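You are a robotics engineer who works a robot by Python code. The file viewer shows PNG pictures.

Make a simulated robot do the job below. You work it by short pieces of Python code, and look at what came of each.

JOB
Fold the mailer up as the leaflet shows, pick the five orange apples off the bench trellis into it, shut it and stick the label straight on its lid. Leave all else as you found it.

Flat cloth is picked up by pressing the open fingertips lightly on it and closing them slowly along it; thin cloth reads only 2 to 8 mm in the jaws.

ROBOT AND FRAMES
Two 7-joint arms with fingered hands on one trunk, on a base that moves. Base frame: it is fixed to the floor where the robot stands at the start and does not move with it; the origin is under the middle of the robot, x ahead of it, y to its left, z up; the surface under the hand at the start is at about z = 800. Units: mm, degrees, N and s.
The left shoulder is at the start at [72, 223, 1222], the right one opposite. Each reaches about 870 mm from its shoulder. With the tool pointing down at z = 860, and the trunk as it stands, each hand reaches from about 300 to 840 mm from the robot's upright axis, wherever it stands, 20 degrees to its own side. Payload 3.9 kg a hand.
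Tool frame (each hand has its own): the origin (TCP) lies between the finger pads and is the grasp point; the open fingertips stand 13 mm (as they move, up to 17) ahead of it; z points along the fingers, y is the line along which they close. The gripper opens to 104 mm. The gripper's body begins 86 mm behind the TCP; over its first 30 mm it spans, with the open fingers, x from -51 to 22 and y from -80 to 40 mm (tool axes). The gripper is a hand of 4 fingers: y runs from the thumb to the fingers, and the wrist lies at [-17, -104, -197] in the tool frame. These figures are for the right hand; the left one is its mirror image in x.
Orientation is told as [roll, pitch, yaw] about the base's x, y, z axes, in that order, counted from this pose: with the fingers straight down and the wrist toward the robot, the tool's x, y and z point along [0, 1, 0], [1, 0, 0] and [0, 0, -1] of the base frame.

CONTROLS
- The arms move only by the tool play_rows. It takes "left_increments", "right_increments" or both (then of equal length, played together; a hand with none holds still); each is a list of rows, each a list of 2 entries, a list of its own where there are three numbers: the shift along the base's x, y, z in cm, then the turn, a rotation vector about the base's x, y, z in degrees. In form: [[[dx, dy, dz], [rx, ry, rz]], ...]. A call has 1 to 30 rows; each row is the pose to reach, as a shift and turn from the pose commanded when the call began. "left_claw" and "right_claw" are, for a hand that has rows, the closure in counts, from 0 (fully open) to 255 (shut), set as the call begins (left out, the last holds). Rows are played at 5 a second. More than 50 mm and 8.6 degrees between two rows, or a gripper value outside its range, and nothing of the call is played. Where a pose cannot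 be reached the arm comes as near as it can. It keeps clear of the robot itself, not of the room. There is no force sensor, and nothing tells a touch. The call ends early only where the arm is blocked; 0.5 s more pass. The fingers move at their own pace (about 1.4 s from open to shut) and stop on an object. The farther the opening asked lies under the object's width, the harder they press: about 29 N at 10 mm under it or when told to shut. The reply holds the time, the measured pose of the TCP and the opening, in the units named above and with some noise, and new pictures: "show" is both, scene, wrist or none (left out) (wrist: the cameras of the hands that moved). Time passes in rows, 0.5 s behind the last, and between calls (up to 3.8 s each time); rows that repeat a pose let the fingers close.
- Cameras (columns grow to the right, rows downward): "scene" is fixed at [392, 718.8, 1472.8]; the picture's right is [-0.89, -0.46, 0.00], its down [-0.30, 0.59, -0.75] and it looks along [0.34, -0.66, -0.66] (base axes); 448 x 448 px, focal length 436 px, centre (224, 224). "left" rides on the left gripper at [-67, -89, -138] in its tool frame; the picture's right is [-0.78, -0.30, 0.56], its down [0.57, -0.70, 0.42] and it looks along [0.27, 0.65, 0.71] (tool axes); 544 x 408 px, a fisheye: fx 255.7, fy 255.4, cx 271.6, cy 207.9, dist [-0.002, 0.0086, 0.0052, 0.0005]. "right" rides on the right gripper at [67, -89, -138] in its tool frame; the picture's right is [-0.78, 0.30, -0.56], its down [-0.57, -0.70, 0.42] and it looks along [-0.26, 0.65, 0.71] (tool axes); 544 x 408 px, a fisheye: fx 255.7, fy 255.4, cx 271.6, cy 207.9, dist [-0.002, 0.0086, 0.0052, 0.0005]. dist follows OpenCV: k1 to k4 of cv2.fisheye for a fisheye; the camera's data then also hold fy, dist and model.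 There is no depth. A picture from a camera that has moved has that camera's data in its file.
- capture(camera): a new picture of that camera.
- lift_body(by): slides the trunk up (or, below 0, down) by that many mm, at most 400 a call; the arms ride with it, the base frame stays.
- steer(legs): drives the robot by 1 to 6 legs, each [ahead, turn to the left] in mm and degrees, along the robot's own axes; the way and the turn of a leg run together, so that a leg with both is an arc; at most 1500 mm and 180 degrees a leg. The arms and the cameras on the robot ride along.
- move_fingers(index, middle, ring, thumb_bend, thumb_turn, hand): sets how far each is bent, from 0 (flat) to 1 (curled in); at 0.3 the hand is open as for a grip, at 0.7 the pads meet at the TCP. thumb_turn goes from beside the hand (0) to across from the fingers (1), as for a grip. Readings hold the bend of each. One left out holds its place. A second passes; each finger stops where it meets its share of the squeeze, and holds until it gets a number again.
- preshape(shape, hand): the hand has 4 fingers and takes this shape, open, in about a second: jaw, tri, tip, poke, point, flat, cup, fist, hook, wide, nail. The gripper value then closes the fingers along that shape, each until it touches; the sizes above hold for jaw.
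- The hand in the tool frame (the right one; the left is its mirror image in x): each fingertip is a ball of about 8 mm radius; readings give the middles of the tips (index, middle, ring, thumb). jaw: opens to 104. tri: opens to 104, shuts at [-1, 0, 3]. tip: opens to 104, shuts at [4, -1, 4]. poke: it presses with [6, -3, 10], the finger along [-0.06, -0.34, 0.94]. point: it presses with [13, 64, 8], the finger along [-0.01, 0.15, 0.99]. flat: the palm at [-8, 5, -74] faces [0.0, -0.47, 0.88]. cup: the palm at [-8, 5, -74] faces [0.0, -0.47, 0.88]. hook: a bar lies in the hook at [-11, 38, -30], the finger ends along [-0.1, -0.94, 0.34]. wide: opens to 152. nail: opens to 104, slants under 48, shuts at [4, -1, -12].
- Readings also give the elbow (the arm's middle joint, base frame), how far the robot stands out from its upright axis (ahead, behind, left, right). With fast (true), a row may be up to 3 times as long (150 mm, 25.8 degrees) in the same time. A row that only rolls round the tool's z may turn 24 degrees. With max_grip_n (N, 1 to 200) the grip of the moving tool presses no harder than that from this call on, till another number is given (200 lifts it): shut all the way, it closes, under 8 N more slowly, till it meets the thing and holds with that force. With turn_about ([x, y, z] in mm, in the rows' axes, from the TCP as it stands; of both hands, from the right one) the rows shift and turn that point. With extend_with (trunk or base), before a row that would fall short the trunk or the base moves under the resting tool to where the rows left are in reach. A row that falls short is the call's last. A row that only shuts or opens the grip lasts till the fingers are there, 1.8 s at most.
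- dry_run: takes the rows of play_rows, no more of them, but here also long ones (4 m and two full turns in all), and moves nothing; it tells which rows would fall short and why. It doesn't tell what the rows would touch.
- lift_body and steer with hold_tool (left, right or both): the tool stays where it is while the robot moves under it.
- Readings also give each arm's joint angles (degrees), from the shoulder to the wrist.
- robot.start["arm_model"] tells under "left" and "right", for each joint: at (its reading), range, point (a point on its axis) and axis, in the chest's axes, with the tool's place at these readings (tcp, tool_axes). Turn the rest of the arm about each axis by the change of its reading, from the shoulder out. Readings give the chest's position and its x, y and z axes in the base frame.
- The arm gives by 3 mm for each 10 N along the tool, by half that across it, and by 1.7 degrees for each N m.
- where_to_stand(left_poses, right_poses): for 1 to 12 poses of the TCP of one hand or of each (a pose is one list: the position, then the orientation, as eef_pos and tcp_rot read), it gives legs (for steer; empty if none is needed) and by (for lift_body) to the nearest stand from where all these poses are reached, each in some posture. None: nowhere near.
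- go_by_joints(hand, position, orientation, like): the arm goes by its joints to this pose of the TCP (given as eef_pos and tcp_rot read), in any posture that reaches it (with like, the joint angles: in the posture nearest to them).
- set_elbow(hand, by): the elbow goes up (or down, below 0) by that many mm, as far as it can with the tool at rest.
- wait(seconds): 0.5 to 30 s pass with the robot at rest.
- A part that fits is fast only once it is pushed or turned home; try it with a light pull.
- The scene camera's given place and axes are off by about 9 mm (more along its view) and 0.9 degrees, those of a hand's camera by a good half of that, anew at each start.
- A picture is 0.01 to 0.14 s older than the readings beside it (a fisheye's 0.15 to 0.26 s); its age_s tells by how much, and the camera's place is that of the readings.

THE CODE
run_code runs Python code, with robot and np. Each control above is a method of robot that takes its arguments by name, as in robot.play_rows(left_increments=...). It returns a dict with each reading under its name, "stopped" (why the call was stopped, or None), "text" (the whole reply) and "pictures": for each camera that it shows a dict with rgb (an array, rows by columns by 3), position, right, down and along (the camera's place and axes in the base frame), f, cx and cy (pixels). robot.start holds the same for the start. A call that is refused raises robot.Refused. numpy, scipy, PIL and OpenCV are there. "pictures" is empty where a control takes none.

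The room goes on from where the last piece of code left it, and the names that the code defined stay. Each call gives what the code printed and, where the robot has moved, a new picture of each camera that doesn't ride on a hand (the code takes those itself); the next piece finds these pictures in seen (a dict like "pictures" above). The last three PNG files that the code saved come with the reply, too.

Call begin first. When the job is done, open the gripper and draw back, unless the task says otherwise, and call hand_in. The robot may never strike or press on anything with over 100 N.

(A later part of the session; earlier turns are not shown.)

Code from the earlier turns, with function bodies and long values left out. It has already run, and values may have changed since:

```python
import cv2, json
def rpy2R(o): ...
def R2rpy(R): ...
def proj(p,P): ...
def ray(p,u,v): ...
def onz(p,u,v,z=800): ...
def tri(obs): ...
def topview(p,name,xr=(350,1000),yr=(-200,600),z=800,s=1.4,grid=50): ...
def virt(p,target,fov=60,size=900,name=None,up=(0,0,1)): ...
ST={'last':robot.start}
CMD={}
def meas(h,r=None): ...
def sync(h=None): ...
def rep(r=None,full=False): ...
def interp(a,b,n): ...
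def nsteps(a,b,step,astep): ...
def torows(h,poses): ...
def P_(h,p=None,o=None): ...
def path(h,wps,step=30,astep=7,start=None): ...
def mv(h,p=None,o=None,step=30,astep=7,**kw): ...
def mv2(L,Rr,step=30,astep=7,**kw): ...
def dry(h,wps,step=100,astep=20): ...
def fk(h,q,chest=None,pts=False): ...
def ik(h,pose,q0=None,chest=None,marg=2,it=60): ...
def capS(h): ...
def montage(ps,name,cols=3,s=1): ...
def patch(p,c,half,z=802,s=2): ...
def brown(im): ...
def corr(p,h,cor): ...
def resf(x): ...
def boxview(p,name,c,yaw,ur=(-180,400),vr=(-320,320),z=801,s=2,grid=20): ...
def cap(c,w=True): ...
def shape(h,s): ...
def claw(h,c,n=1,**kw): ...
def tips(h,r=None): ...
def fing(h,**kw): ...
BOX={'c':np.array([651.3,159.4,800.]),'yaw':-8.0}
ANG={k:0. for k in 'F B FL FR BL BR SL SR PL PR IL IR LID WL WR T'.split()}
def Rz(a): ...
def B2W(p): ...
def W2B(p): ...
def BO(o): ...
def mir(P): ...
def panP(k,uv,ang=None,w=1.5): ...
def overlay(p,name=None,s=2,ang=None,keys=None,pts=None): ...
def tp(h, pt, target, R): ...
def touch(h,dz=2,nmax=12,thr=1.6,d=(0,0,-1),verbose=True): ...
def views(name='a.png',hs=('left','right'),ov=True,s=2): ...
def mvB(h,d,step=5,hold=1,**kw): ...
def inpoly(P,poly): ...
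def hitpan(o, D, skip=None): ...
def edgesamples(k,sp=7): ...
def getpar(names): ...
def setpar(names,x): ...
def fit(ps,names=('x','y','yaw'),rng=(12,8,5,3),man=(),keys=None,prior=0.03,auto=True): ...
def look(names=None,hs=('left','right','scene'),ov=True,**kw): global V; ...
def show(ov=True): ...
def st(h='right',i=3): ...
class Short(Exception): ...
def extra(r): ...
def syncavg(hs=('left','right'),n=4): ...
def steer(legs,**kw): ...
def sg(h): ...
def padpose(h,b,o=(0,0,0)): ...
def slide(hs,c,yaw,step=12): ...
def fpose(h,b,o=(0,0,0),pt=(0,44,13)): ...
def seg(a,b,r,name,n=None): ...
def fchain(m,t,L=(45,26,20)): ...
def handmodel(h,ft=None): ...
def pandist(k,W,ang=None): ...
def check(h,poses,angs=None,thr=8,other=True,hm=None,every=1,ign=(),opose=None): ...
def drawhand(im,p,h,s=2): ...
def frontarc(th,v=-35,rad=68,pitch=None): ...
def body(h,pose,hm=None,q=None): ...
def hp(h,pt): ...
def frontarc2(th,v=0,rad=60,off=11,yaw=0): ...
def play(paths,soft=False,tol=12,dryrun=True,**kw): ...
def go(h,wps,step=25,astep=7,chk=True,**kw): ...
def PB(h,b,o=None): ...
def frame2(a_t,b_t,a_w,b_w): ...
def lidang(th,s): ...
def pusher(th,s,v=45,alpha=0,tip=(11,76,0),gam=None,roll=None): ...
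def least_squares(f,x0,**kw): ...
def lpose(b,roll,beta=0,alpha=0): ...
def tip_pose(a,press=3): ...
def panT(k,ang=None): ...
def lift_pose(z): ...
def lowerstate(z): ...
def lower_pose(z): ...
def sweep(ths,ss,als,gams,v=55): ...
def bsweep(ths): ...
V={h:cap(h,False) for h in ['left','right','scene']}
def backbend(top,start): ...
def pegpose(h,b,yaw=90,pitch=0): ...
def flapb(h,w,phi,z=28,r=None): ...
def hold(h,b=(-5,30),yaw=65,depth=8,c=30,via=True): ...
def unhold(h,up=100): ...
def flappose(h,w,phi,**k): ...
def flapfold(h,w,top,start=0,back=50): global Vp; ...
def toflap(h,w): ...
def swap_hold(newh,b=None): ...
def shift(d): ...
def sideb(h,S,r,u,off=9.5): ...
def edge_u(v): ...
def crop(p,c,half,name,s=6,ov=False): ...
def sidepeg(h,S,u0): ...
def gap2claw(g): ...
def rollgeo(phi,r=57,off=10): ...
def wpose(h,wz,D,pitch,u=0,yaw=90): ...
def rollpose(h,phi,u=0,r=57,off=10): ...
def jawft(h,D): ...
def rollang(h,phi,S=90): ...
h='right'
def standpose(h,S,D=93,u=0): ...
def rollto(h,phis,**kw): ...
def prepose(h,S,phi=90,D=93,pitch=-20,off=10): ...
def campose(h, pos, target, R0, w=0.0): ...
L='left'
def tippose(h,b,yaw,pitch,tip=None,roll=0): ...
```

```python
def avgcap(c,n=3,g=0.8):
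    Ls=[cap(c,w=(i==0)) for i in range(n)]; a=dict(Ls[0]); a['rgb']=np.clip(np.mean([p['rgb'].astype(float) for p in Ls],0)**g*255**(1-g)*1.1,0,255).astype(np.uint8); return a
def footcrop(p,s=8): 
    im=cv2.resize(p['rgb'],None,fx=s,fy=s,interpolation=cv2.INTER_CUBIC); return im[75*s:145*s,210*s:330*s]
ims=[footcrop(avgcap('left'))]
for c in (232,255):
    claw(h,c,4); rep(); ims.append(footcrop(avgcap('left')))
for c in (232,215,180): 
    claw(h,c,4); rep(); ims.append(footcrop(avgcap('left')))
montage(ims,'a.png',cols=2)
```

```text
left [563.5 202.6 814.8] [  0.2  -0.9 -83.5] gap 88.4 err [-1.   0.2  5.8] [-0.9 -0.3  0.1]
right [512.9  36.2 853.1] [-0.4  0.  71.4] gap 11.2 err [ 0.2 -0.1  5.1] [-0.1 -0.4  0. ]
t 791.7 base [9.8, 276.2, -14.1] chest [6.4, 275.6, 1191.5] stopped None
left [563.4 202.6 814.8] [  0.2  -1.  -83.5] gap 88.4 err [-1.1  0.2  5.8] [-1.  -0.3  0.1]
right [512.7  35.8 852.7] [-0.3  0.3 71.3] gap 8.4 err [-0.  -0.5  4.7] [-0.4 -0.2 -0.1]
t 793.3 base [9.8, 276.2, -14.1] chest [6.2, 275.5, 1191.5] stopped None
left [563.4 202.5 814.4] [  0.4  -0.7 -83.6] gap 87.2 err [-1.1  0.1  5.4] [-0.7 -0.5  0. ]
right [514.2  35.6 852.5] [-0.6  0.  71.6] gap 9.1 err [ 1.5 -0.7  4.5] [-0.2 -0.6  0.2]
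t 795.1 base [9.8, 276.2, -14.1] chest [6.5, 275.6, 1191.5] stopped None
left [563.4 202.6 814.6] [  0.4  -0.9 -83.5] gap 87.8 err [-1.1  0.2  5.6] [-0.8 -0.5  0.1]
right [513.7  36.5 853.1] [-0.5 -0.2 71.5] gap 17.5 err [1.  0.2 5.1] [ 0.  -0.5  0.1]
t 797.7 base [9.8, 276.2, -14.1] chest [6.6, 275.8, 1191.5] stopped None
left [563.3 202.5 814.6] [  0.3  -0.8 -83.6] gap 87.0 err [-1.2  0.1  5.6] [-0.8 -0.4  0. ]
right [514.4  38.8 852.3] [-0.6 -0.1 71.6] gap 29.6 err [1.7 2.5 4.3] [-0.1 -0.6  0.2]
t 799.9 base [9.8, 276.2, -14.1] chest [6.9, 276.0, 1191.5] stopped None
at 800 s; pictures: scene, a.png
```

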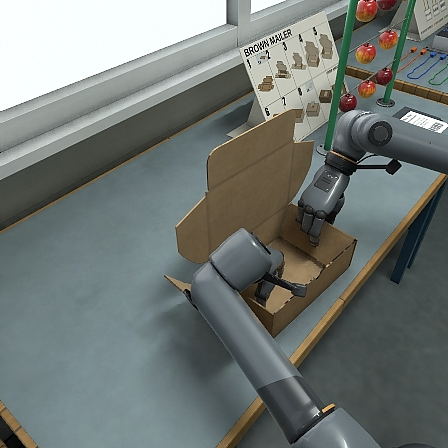

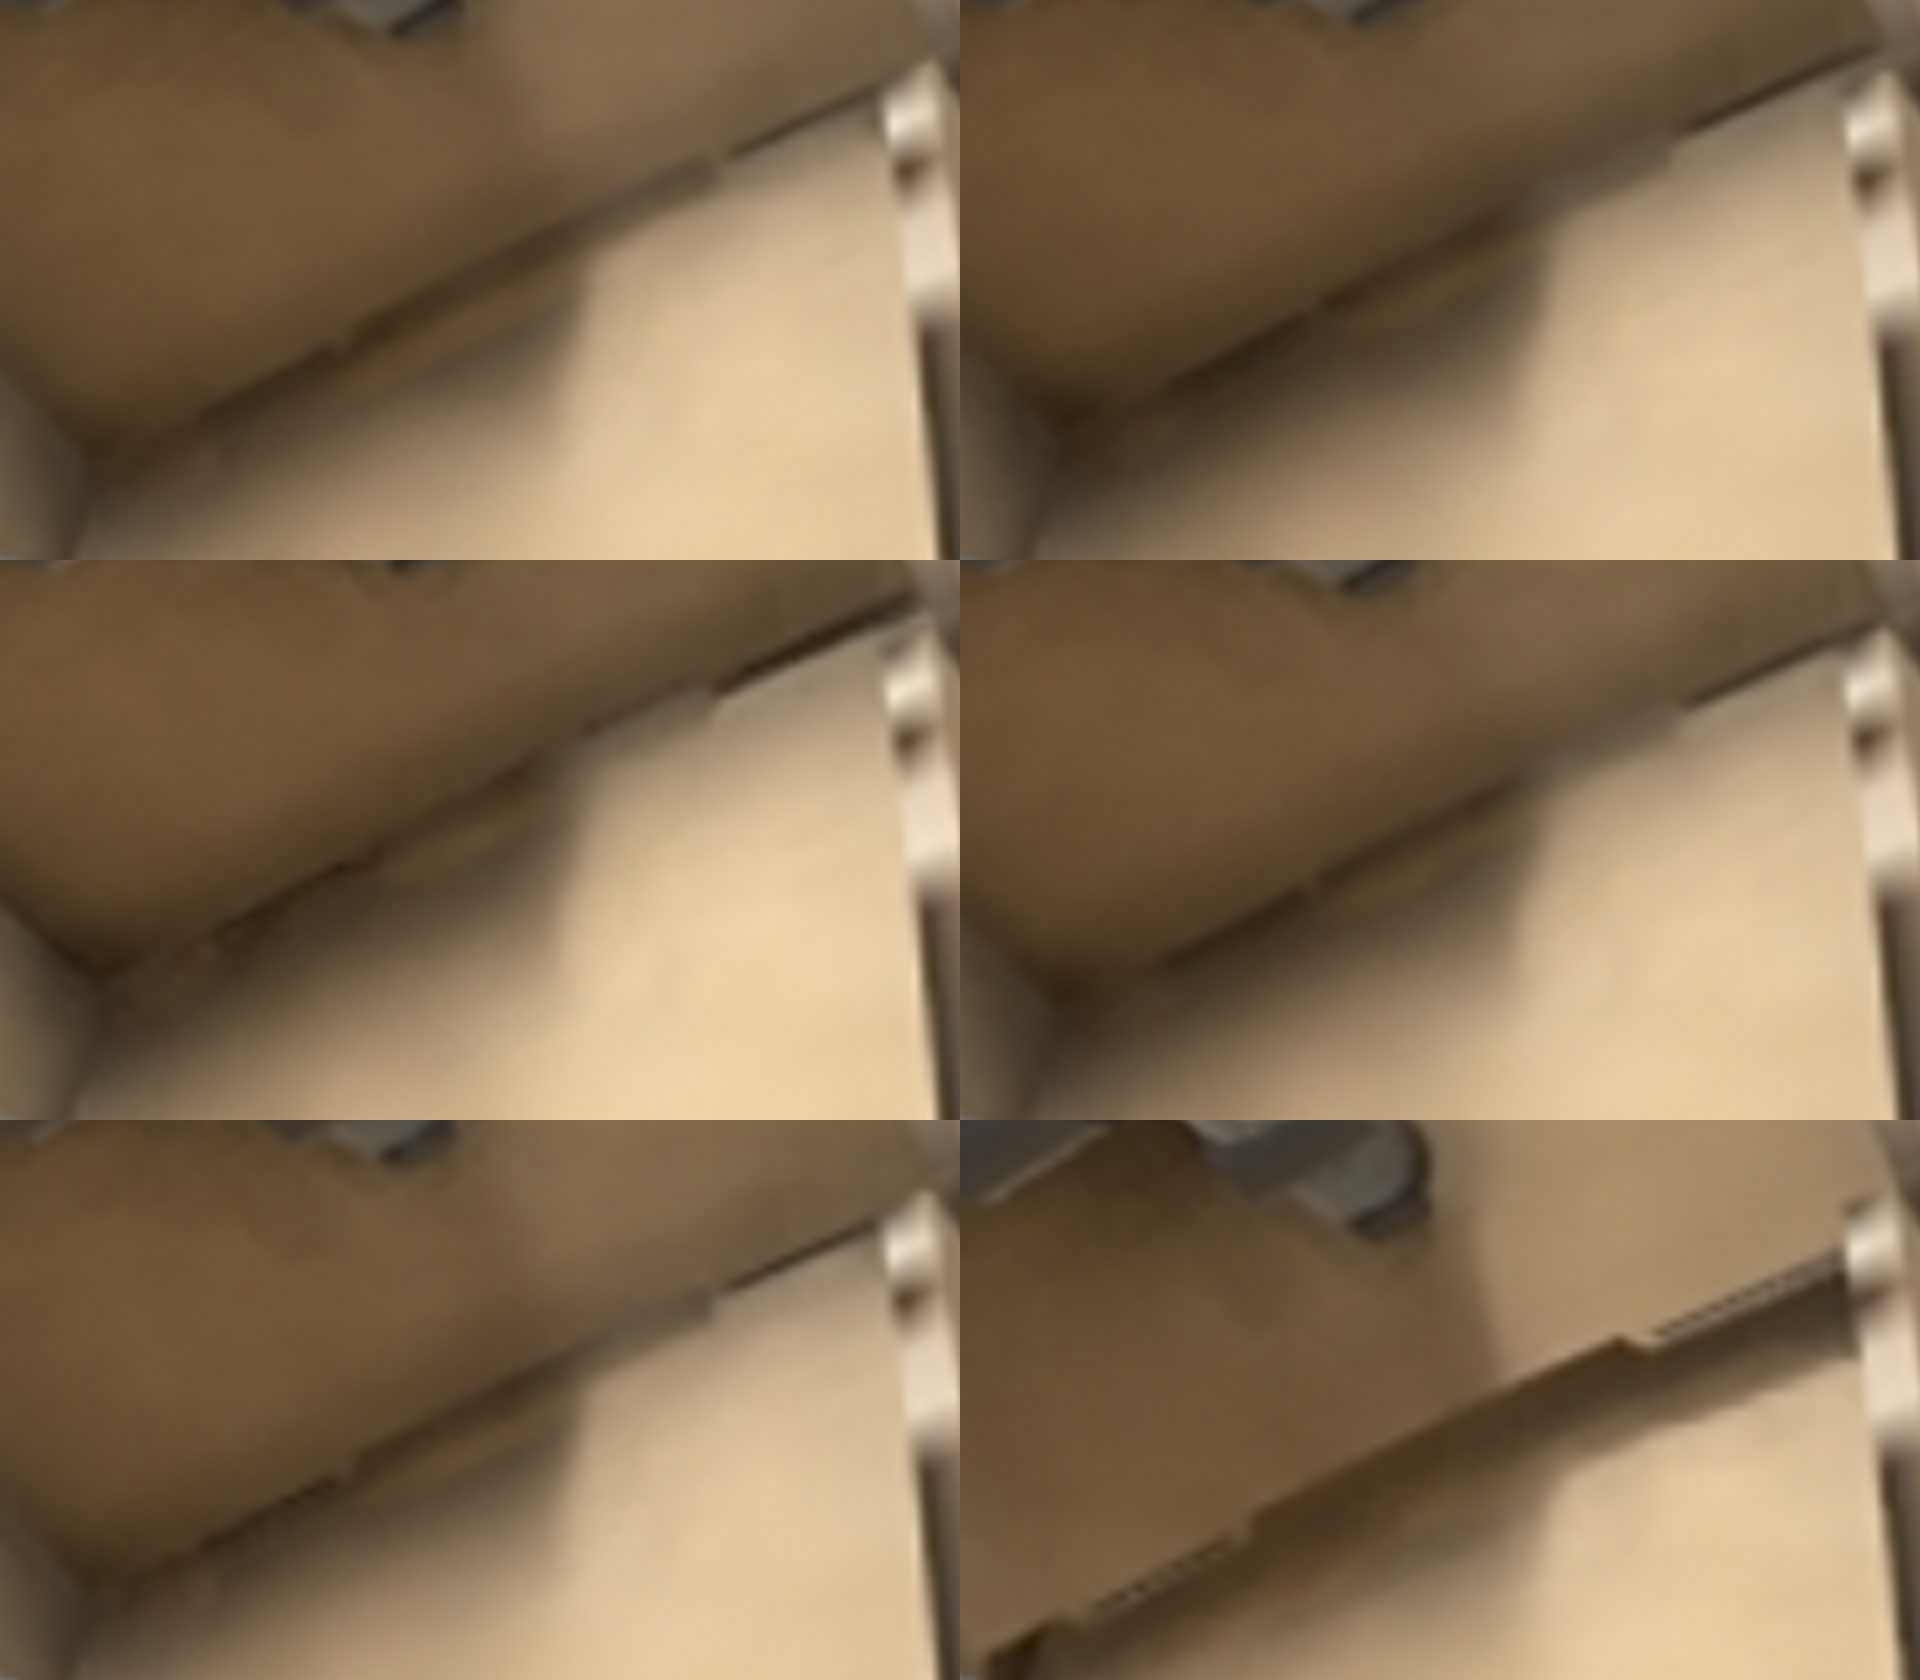

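```python
ims=[]
for dv in (5,-5):
    claw(h,225,2); claw(h,255,3)
    mvB(h,[0,dv,0],step=1,hold=3); rep(); ims.append(footcrop(avgcap('left',2)))
    mvB(h,[0,-dv,0],step=2,hold=0)
    claw(h,190,3); ims.append(footcrop(avgcap('left',2)))
montage(ims,'a.png',cols=2)
```

```text
left [563.4 201.4 814.4] [  0.4  -1.1 -83.5] gap 86.3 err [-1.1 -1.   5.4] [-1.  -0.5  0.1]
right [512.7  38.2 849.1] [-0.2  0.6 71.3] gap 10.8 err [-1.6 -2.8  1.1] [-0.6  0.  -0.1]
t 804.7 base [9.8, 276.2, -14.1] chest [4.7, 274.7, 1191.3] stopped None
left [563.6 201.1 815.2] [  0.1  -0.9 -83.4] gap 88.7 err [-0.9 -1.3  6.2] [-0.9 -0.2  0.2]
right [513.   35.2 849.4] [ 0.1  0.3 71.5] gap 12.1 err [1.9 3.7 1.4] [-0.3  0.2  0.1]
t 813.5 base [9.8, 276.2, -14.1] chest [7.0, 276.4, 1190.9] stopped None
at 817 s; pictures: scene, a.png
```

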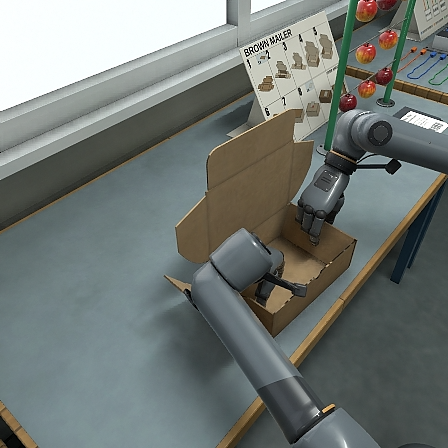

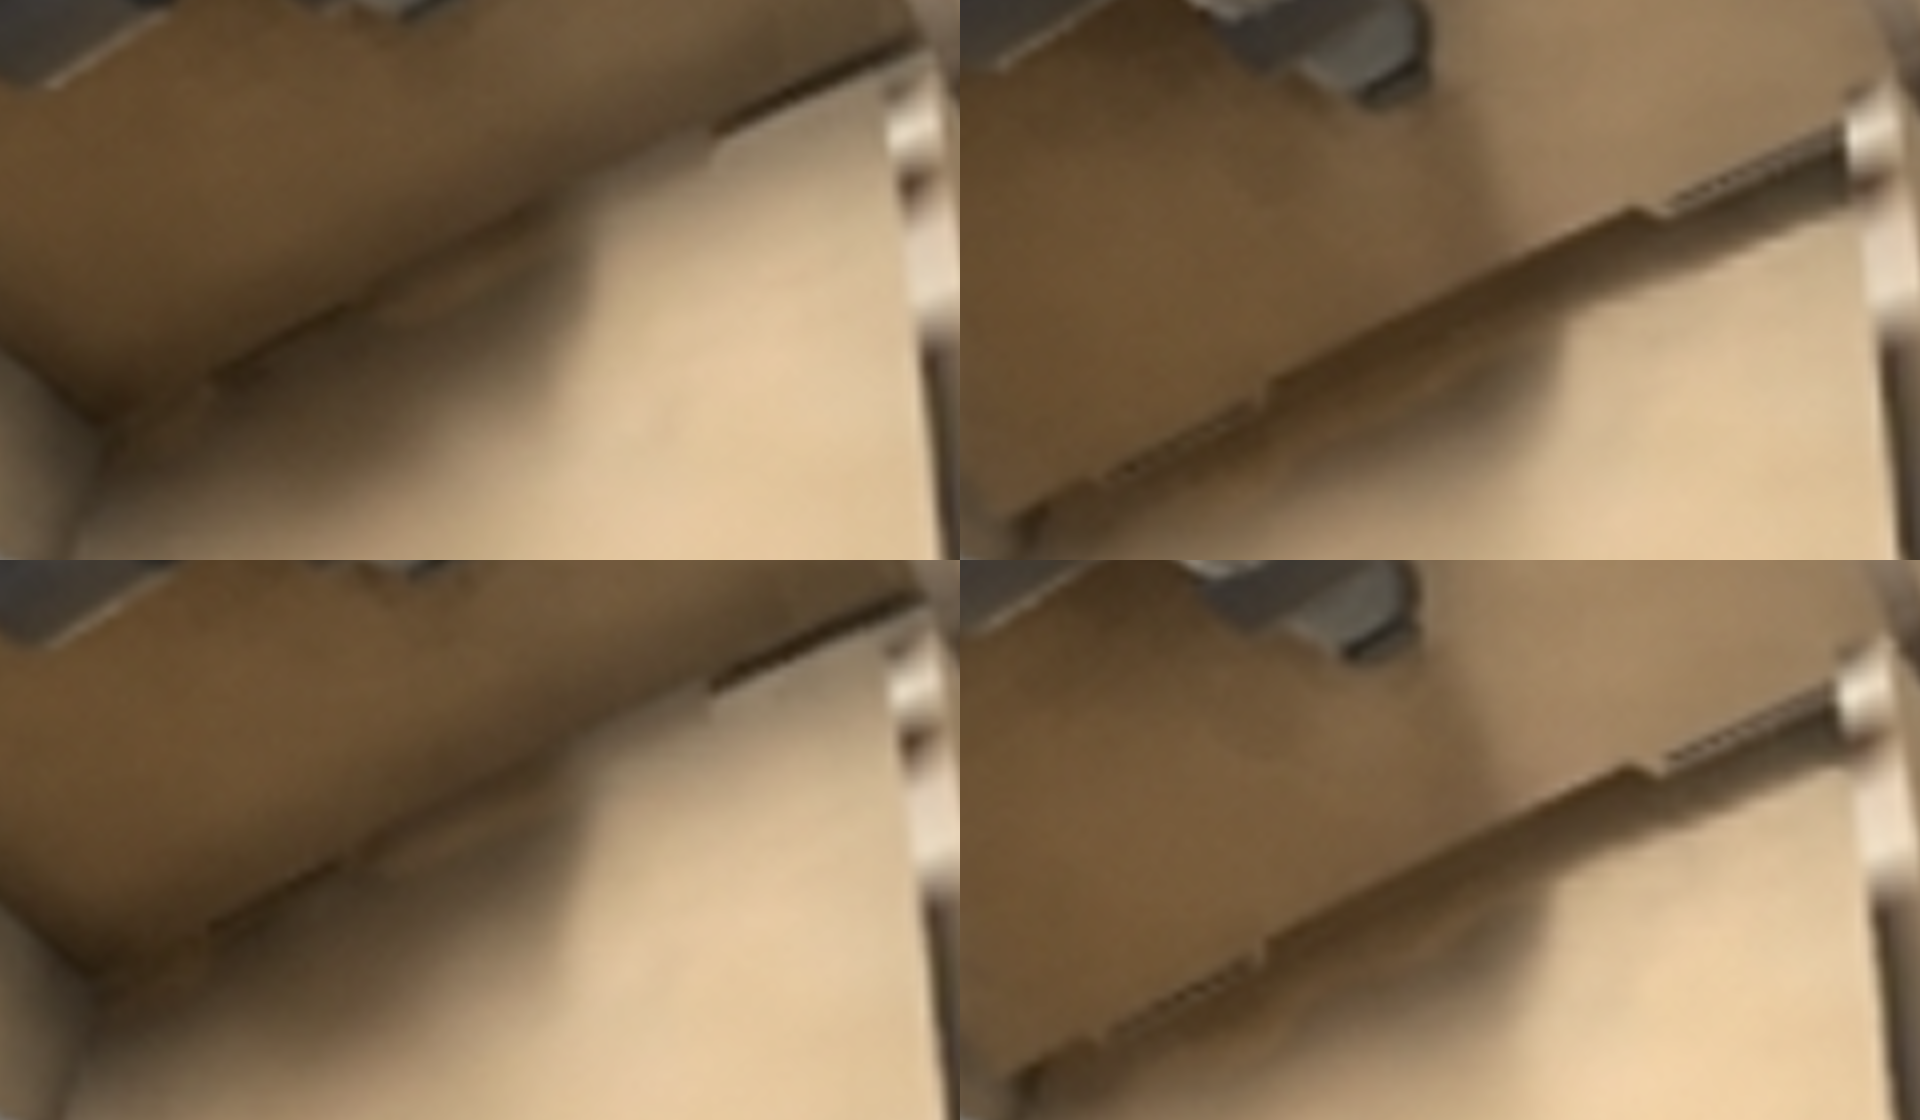

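```python
claw(h,110,2); mvB(h,[0,0,75],step=12)
go(h,[PB(h,[-25,-200,170],[0,0,70])])
unhold(L,110); go(L,[PB(L,[-15,60,190],[0,0,-65]),PB(L,[-30,270,200],[0,0,-75])])
r=robot.set_elbow(hand=L,by=100); ST['last']=r
shape(h,'jaw')
look(['x','y','yaw','B','F','SL'],hs=('left','right','scene'),rng=(6,3),keys=['LID','T','WL','WR','F','base','SL','IL','B']); rep(full=True)
```

```text
check right 4 {} q [ 22.  46. -10. 119.  75. -87. -22.]
check left 12 {} q [  33.   40.    8.   77. -107.  108.  111.]
fit {'x': 553.8, 'y': 147.2, 'yaw': -18.5, 'B': 88.8, 'F': 90.5, 'SL': 51.9} med res 0.49 {'LID': 3, 'T': 100, 'WL': 32, 'WR': 49, 'F': 98, 'base': 98, 'SL': 41, 'IL': 52, 'B': 1}
left [ 612.9  415.3 1001. ] [  0.   -0.3 -93.6] gap 92.0 err [-0.2 -0.8  1. ] [-0.3  0.   0. ]
   j [42.8, 73.4, -37.2, 79.1, -63.9, 78.8, 108.6] elb [338.7, 681.5, 1151.1] bend [0.35, 0.35, 0.34, 0.33, 0.98] tips [[-12.7, 52.8, 3.8], [11.1, 52.4, 4.2], [34.1, 54.3, 1.5], [-0.8, -55.6, 3.5]]
right [467.9 -30.3 969.6] [-0.1 -0.2 51.7] gap 97.3 err [-0.1  0.7 -0.4] [ 0.1 -0.2  0.3]
   j [22.2, 45.0, -9.2, 119.5, 74.3, -88.1, -22.2] elb [99.9, -176.2, 1009.7] bend [0.3, 0.3, 0.3, 0.35, 0.98] tips [[12.1, 59.2, 2.1], [-10.2, 59.5, 3.9], [-35.5, 59.7, -0.5], [0.0, -60.6, 0.3]]
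t 830.2 base [9.8, 276.2, -14.1] chest [6.9, 276.8, 1188.5] stopped None
at 830 s; pictures: scene, left.png, right.png, scene.png
```

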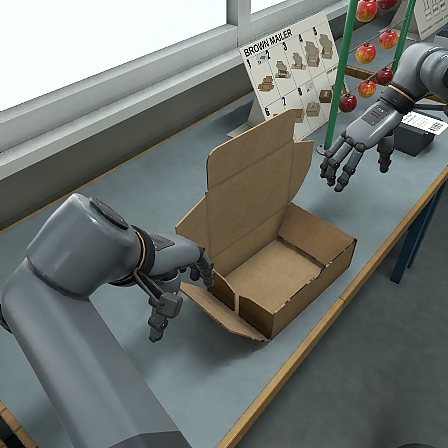

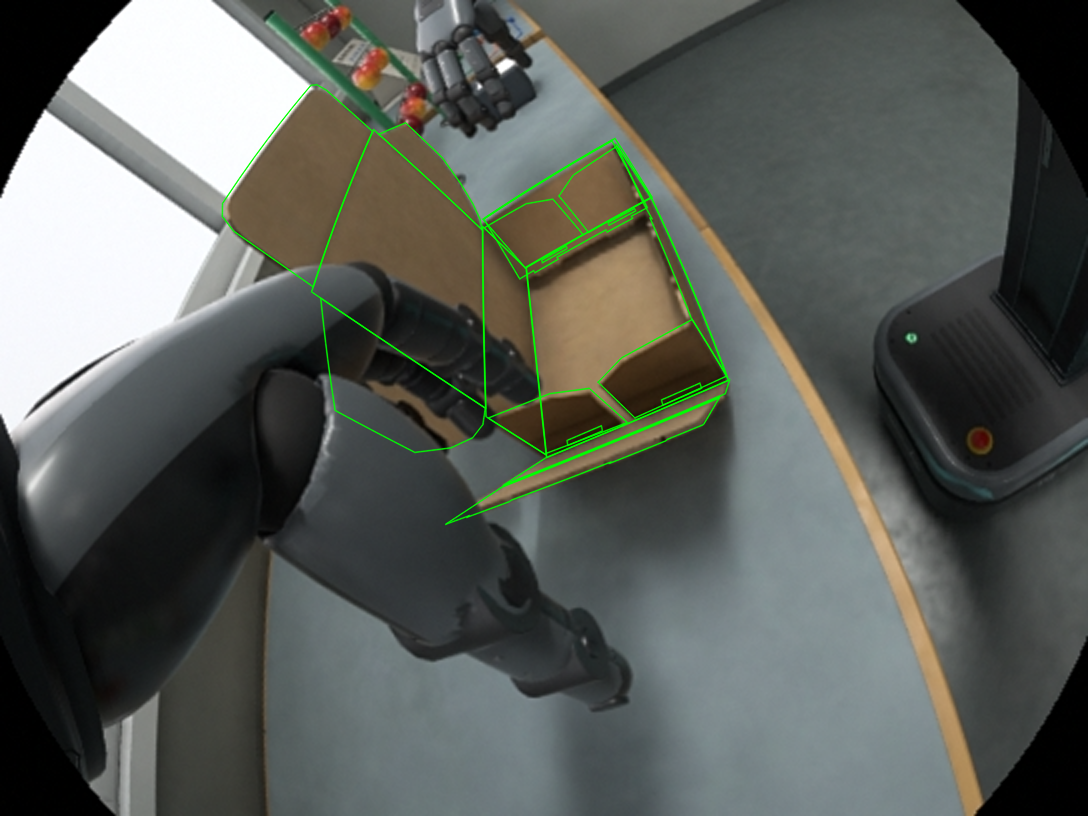

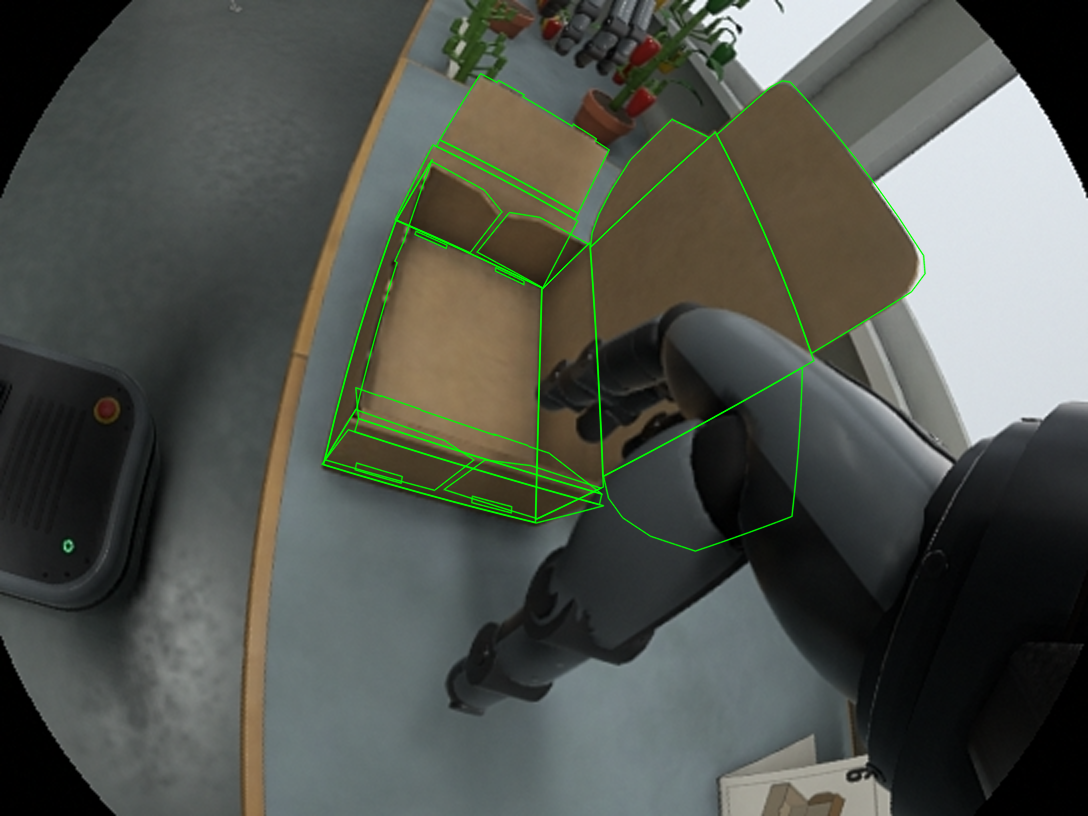

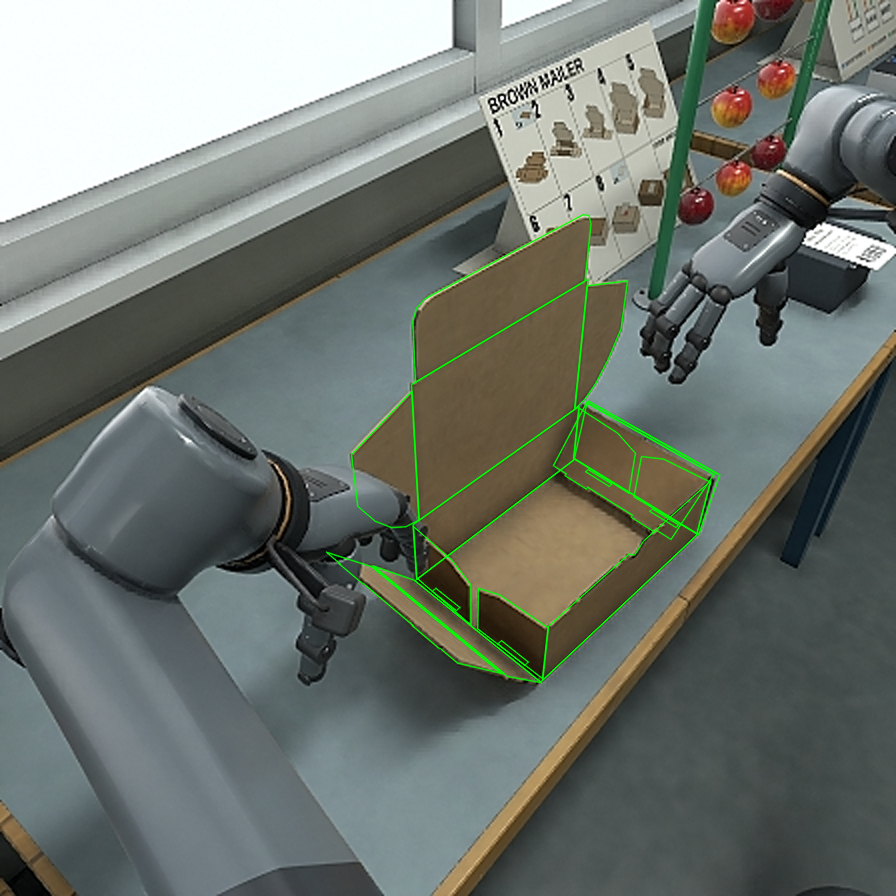

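```python
ANG.update(SR=87,PR=78,IR=75)
go(h,[PB(h,[-12,-28,130],[0,0,65])]); hold(h,(-8,-28),depth=8,c=100); rep()
claw(L,gap2claw(93-16),2,max_grip_n=30)
for phi in range(0,181,30):
    ps,D=rollpose(L,phi); print(phi,end=' '); check(L,[ps],[rollang(L,phi)],hm=handmodel(L,jawft(L,D)),thr=-2)
print(robot.dry_run(left_increments=torows(L,[standpose(L,S) for S in (42,60,75,90)]+[rollpose(L,p)[0] for p in range(0,181,15)]))['text'])
W_,r_,n_=body(h,meas(h))
for phi in range(60,181,15): 
    d=pandist('IL',W_,rollang(L,phi))-r_; print(phi,round(d.min()),n_[d.argmin()],end='; ')
```

```text
check right 7 {} q [ 34.  30. -33. 111.  52. -80.  -4.]
check right 5 {'base/indextip': (7.6, 4), 'base/middletip': (6.4, 4), 'base/thumbtip': (7.4, 4)} q [ 28.  28. -39. 102.  47. -67. -11.]
left [ 611.3  416.  1002.7] [  0.1  -0.3 -93.6] gap 92.0 err [-1.8 -0.1  2.7] [-0.3 -0.1  0. ]
right [538.1 122.9 815.9] [-0.6 -0.2 46.4] gap 63.3 err [ 0.8 -0.3  8.9] [-0.3 -0.6 -0.1]
t 838.8 base [9.8, 276.2, -14.1] chest [6.2, 275.4, 1189.2] stopped None
0 check left 1 {'IL/index2': (-6.3, 0), 'IL/index3': (-5.3, 0), 'IL/middle2': (-10.0, 0), 'IL/middle3': (-9.0, 0), 'IL/ring2': (-5.9, 0), 'IL/ring3': (-4.9, 0)} q [ 50.  58. -45.  73. -70.  81. 102.]
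30 check left 1 {} q [ 49.  56. -45.  74. -69.  78. 103.]
60 check left 1 {} q [ 43.  51. -43.  72. -63.  74.  97.]
90 check left 1 {'other:palm/middle2': (39.6, 0)} q [ 40.  47. -43.  68. -60.  72.  90.]
120 check left 1 {'other:index1/middle2': (27.7, 0)} q [ 42.  46. -47.  68. -67.  70.  94.]
150 check left 1 {'other:index1/middle2': (27.1, 0)} q [ 47.  47. -52.  69. -76.  69. 101.]
180 check left 1 {} q [ 45.  47. -51.  67. -76.  69.  98.]
every row is in reach
left fingertips at the last pose, as now bent (base frame): [[556.0, 224.0, 825.0], [577.0, 216.0, 825.0], [598.0, 209.0, 828.0], [597.0, 311.0, 825.0]]
60 45 palm; 75 34 palm; 90 22 index1; 105 15 index1; 120 23 index2; 135 35 index2; 150 52 index2; 165 72 index2; 180 86 index1;
at 841 s; pictures: scene
```

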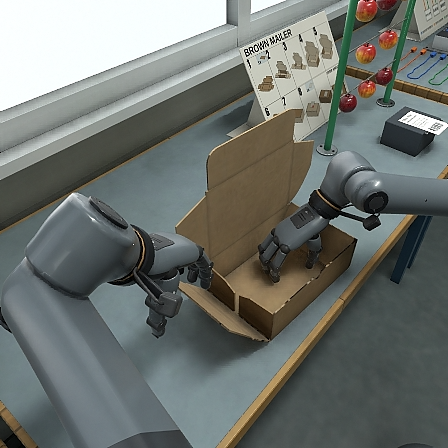

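```python
p0=standpose(L,42); 
go(L,[(p0[0]+[0,0,70]+Rz(BOX['yaw'])@[0,25,0],p0[1]),(p0[0]+Rz(BOX['yaw'])@[0,10,0],p0[1])])
w=path(L,[standpose(L,S) for S in (50,58,66,74,80)],step=10)
play({L:w}); ANG['SL']=84
look(hs=('left','right','scene'),ov=False); rep()
```

```text
check left 6 {} q [ 45.  60. -44.  55. -67.  86.  80.]
left [609.4 349.9 948. ] [   0.1   -0.3 -108.5] gap 78.8 err [-0.7 -0.1  2. ] [-0.3  0.   0. ]
right [538.  122.1 815.3] [-0.3 -0.2 46.5] gap 62.7 err [ 0.7 -1.1  8.3] [-0.1 -0.4  0. ]
t 846.5 base [9.8, 276.2, -14.1] chest [6.0, 275.2, 1188.9] stopped None
at 846 s; pictures: scene, left.png, right.png, scene.png
```

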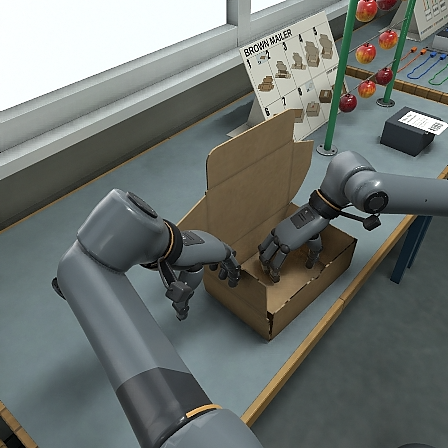

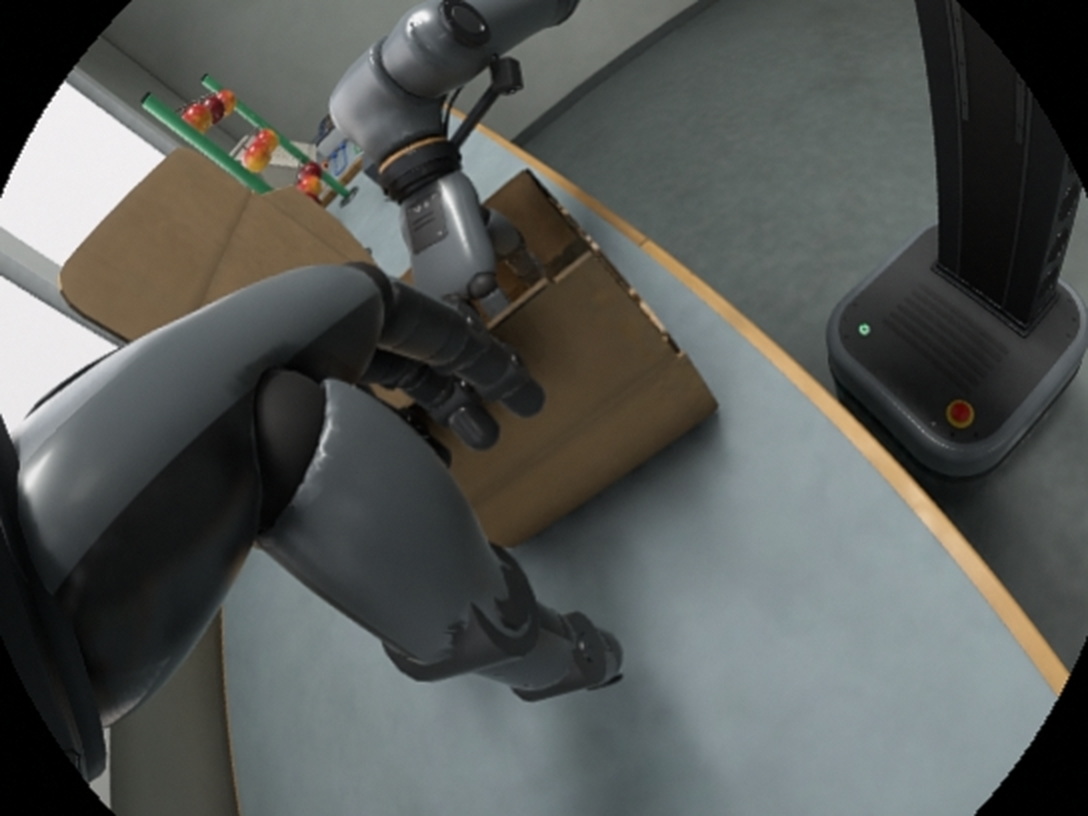

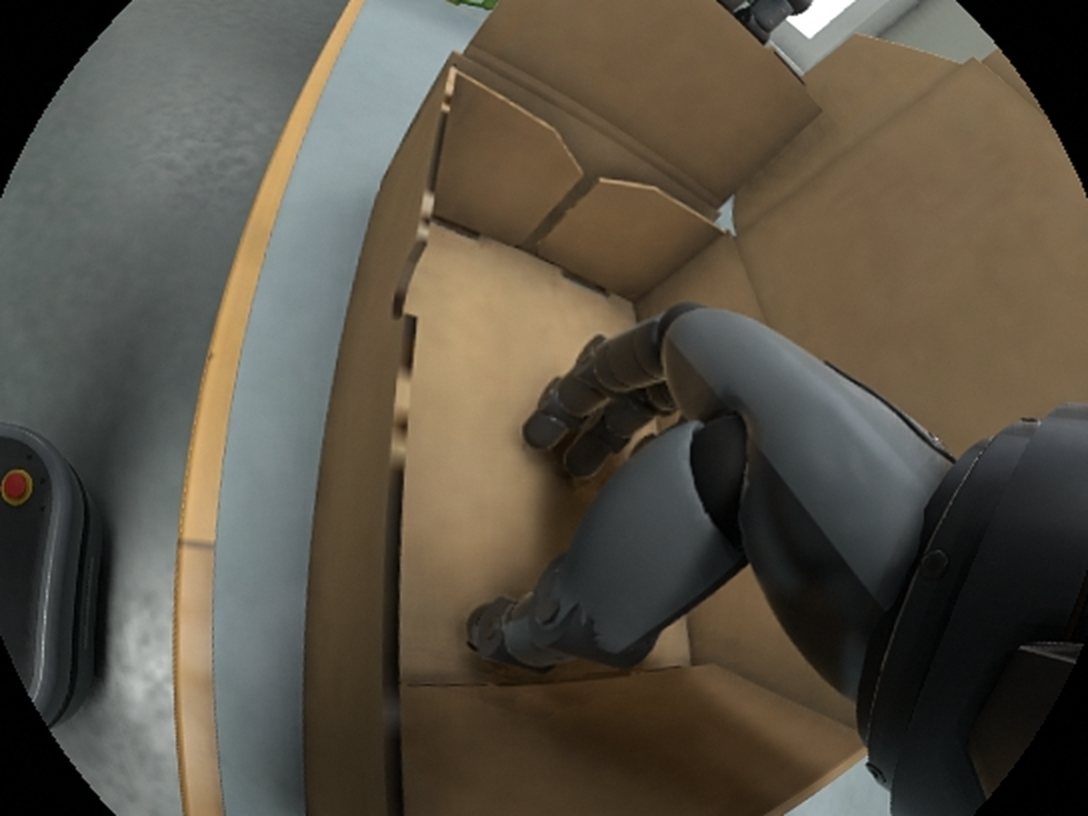

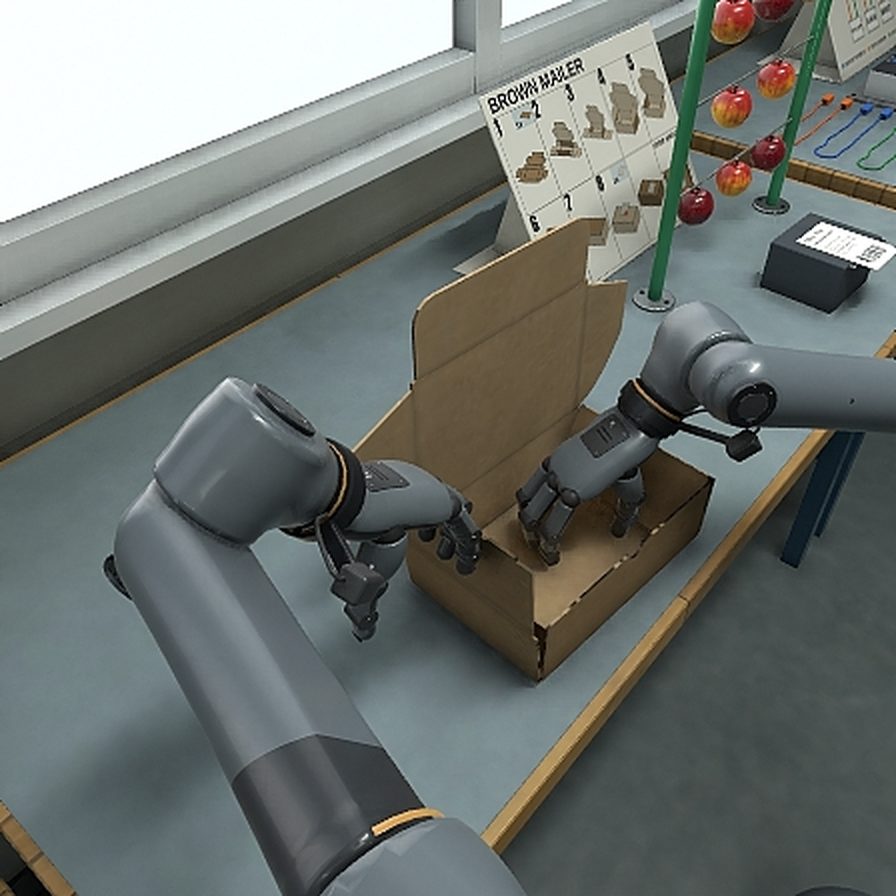

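```python
def rollpose(h,phi,u=0,r=57,off=10,dw=1.5):
    wz=rollgeo(phi,r,off)+[dw,0]; pitch=np.interp(phi,[0,20,75,100,150],[0,0,-20,-20,0])
    D=min((135.5+dw+np.interp(phi,[0,60,95],[40,15,0])-wz[0])/np.cos(np.radians(pitch)),100) if phi>=60 else 93
    return wpose(h,wz,D,pitch,u),D
w=path(L,[standpose(L,85)]+[rollpose(L,p,off=14)[0] for p in (0,8,16)]+[rollpose(L,p)[0] for p in (24,31,38,45)],step=10)
play({L:w})
rollto(L,[55,65,75,85,95,105,112,120,128,136,144,150])
look(hs=('left','right'),ov=False); rep()
```

```text
55 D 93 mid [ 81. 130.] want [ 81. 128.] th [177. 108.] err [0.2 0.6 1.3]
65 D 78 mid [ 74. 121.] want [ 74. 120.] th [151. 100.] err [-0.5 -0.4  1.2]
75 D 81 mid [ 68. 111.] want [ 68. 110.] th [147.  85.] err [-1.  -0.8  1.1]
85 D 80 mid [ 66. 102.] want [ 64. 101.] th [143.  75.] err [-0.8 -0.3  1.7]
95 D 78 mid [62. 91.] want [62. 90.] th [137.  64.] err [-1.2 -1.6  0.9]
105 D 77 mid [63. 82.] want [62. 80.] th [139.  58.] err [-0.4 -0.3  2.4]
112 D 76 mid [62. 74.] want [63. 72.] th [138.  54.] err [-0.6 -0.4  1.5]
120 D 73 mid [65. 69.] want [65. 64.] th [139.  53.] err [-0.9 -0.5  3.7]
128 D 69 mid [68. 59.] want [68. 56.] th [139.  48.] err [ 1.1 -0.3  1.4]
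136 D 64 mid [72. 51.] want [72. 49.] th [137.  45.] err [ 0.5 -0.7  1.7]
144 D 59 mid [78. 45.] want [77. 42.] th [134.  44.] err [ 0.  -0.4  2.2]
150 D 54 mid [81. 40.] want [81. 38.] th [134.  41.] err [-0.3 -1.4  1.6]
left [577.5 253.4 843.3] [   0.4   -0.4 -108.6] gap 37.1 err [-0.7 -1.4  1.4] [-0.5 -0.3 -0.1]
right [537.8 122.2 815.1] [-0.2 -0.2 46.4] gap 60.3 err [ 0.5 -1.   8.1] [ 0.  -0.3 -0.1]
t 861.4 base [9.8, 276.2, -14.1] chest [5.8, 275.1, 1188.9] stopped None
at 861 s; pictures: scene, left.png, right.png
```

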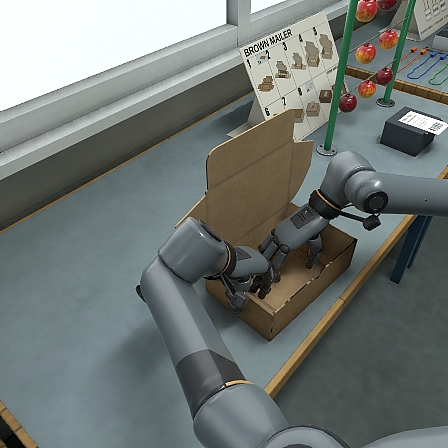

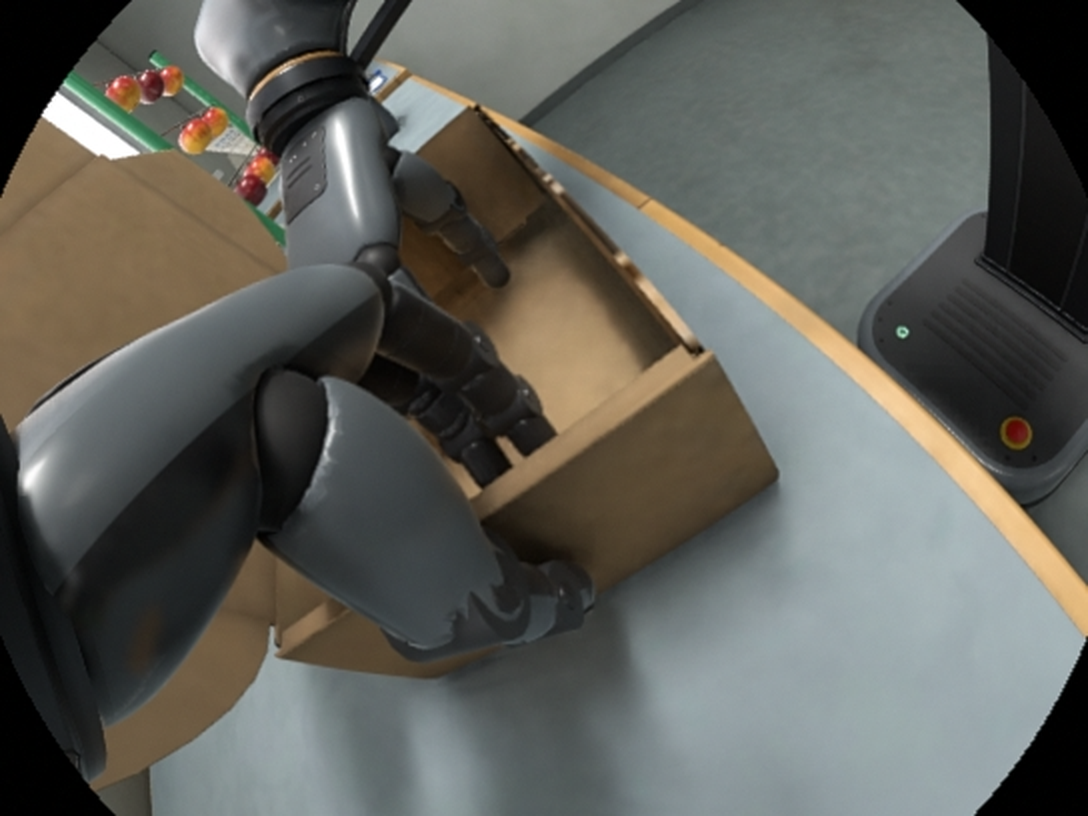

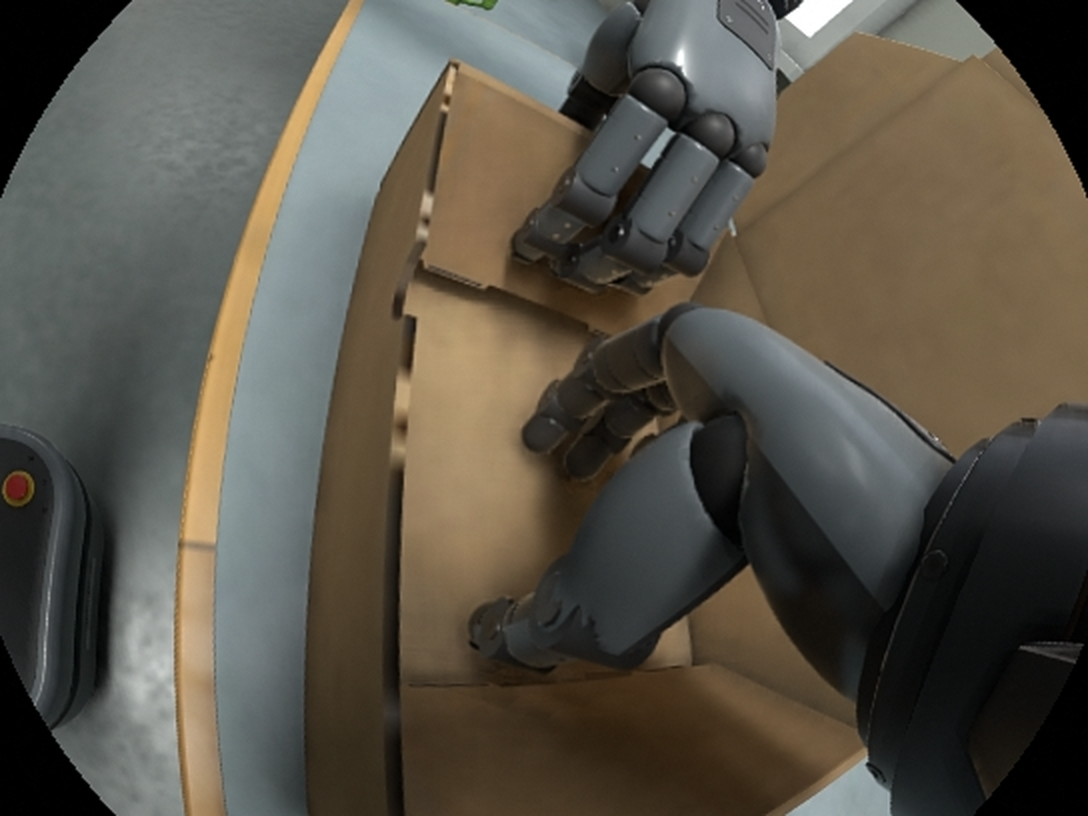

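```python
def footR(p,s=8): 
    im=cv2.resize(p['rgb'],None,fx=s,fy=s,interpolation=cv2.INTER_CUBIC); return im[95*s:165*s,205*s:325*s]
rollto(L,[156,162,168])
ims=[footR(avgcap('right',2))]
for phi,cl in ((174,218),(180,232),(180,255)):
    ps,D=rollpose(L,phi,dw=0.5)
    play({L:path(L,[ps],step=2)+[ps]*3},left_claw=cl); rep(); print(np.round([W2B(t) for t in tips(L)],1).tolist())
    ims.append(footR(avgcap('right',2)))
robot.wait(seconds=2)
for c in (215,170):
    claw(L,c,3); ims.append(footR(avgcap('right',2)))
montage(ims,'a.png',cols=2)
```

```text
156 D 50 mid [86. 37.] want [86. 34.] th [134.  38.] err [-0.3 -0.9  1.8]
162 D 45 mid [92. 35.] want [91. 30.] th [134.  36.] err [ 1.  -0.8  3.7]
168 D 39 mid [96. 30.] want [96. 28.] th [135.  33.] err [ 0.4 -0.4  3. ]
left [581.  261.7 834.3] [   0.3   -0.5 -108.8] gap 20.8 err [-0.2 -2.2  5.1] [-0.6 -0.1 -0.3]
right [537.6 122.1 815.1] [-0.2 -0.2 46.4] gap 60.7 err [ 0.3 -1.1  8.1] [ 0.  -0.3 -0.1]
t 865.6 base [9.8, 276.2, -14.1] chest [5.2, 275.4, 1188.2] stopped None
[[-18.6, 98.1, 30.5], [-0.0, 98.1, 31.1], [20.8, 98.1, 34.7], [-10.1, 133.8, 32.3]]
left [580.8 264.2 833.8] [   0.3   -0.6 -108.8] gap 17.9 err [-1.4 -2.4  6.3] [-0.7 -0.1 -0.3]
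right [537.4 122.  815.1] [-0.2 -0.2 46.4] gap 61.0 err [ 0.1 -1.2  8.1] [ 0.  -0.3 -0.1]
t 867.3 base [9.8, 276.2, -14.1] chest [5.4, 275.4, 1188.6] stopped None
[[-19.8, 103.1, 30.4], [-0.6, 101.2, 30.4], [19.3, 102.5, 34.4], [-11.9, 133.9, 31.9]]
left [581.7 264.9 834.3] [   0.3   -0.5 -108.8] gap 17.8 err [-0.5 -1.7  6.8] [-0.6 -0.1 -0.3]
right [537.5 122.  815.1] [-0.2 -0.2 46.4] gap 61.0 err [ 0.2 -1.2  8.1] [ 0.  -0.3 -0.1]
t 868.8 base [9.8, 276.2, -14.1] chest [5.5, 275.6, 1188.6] stopped None
[[-19.3, 104.4, 31.0], [-0.1, 103.3, 31.7], [19.8, 103.3, 35.7], [-10.2, 133.2, 32.5]]
at 876 s; pictures: scene, a.png
```

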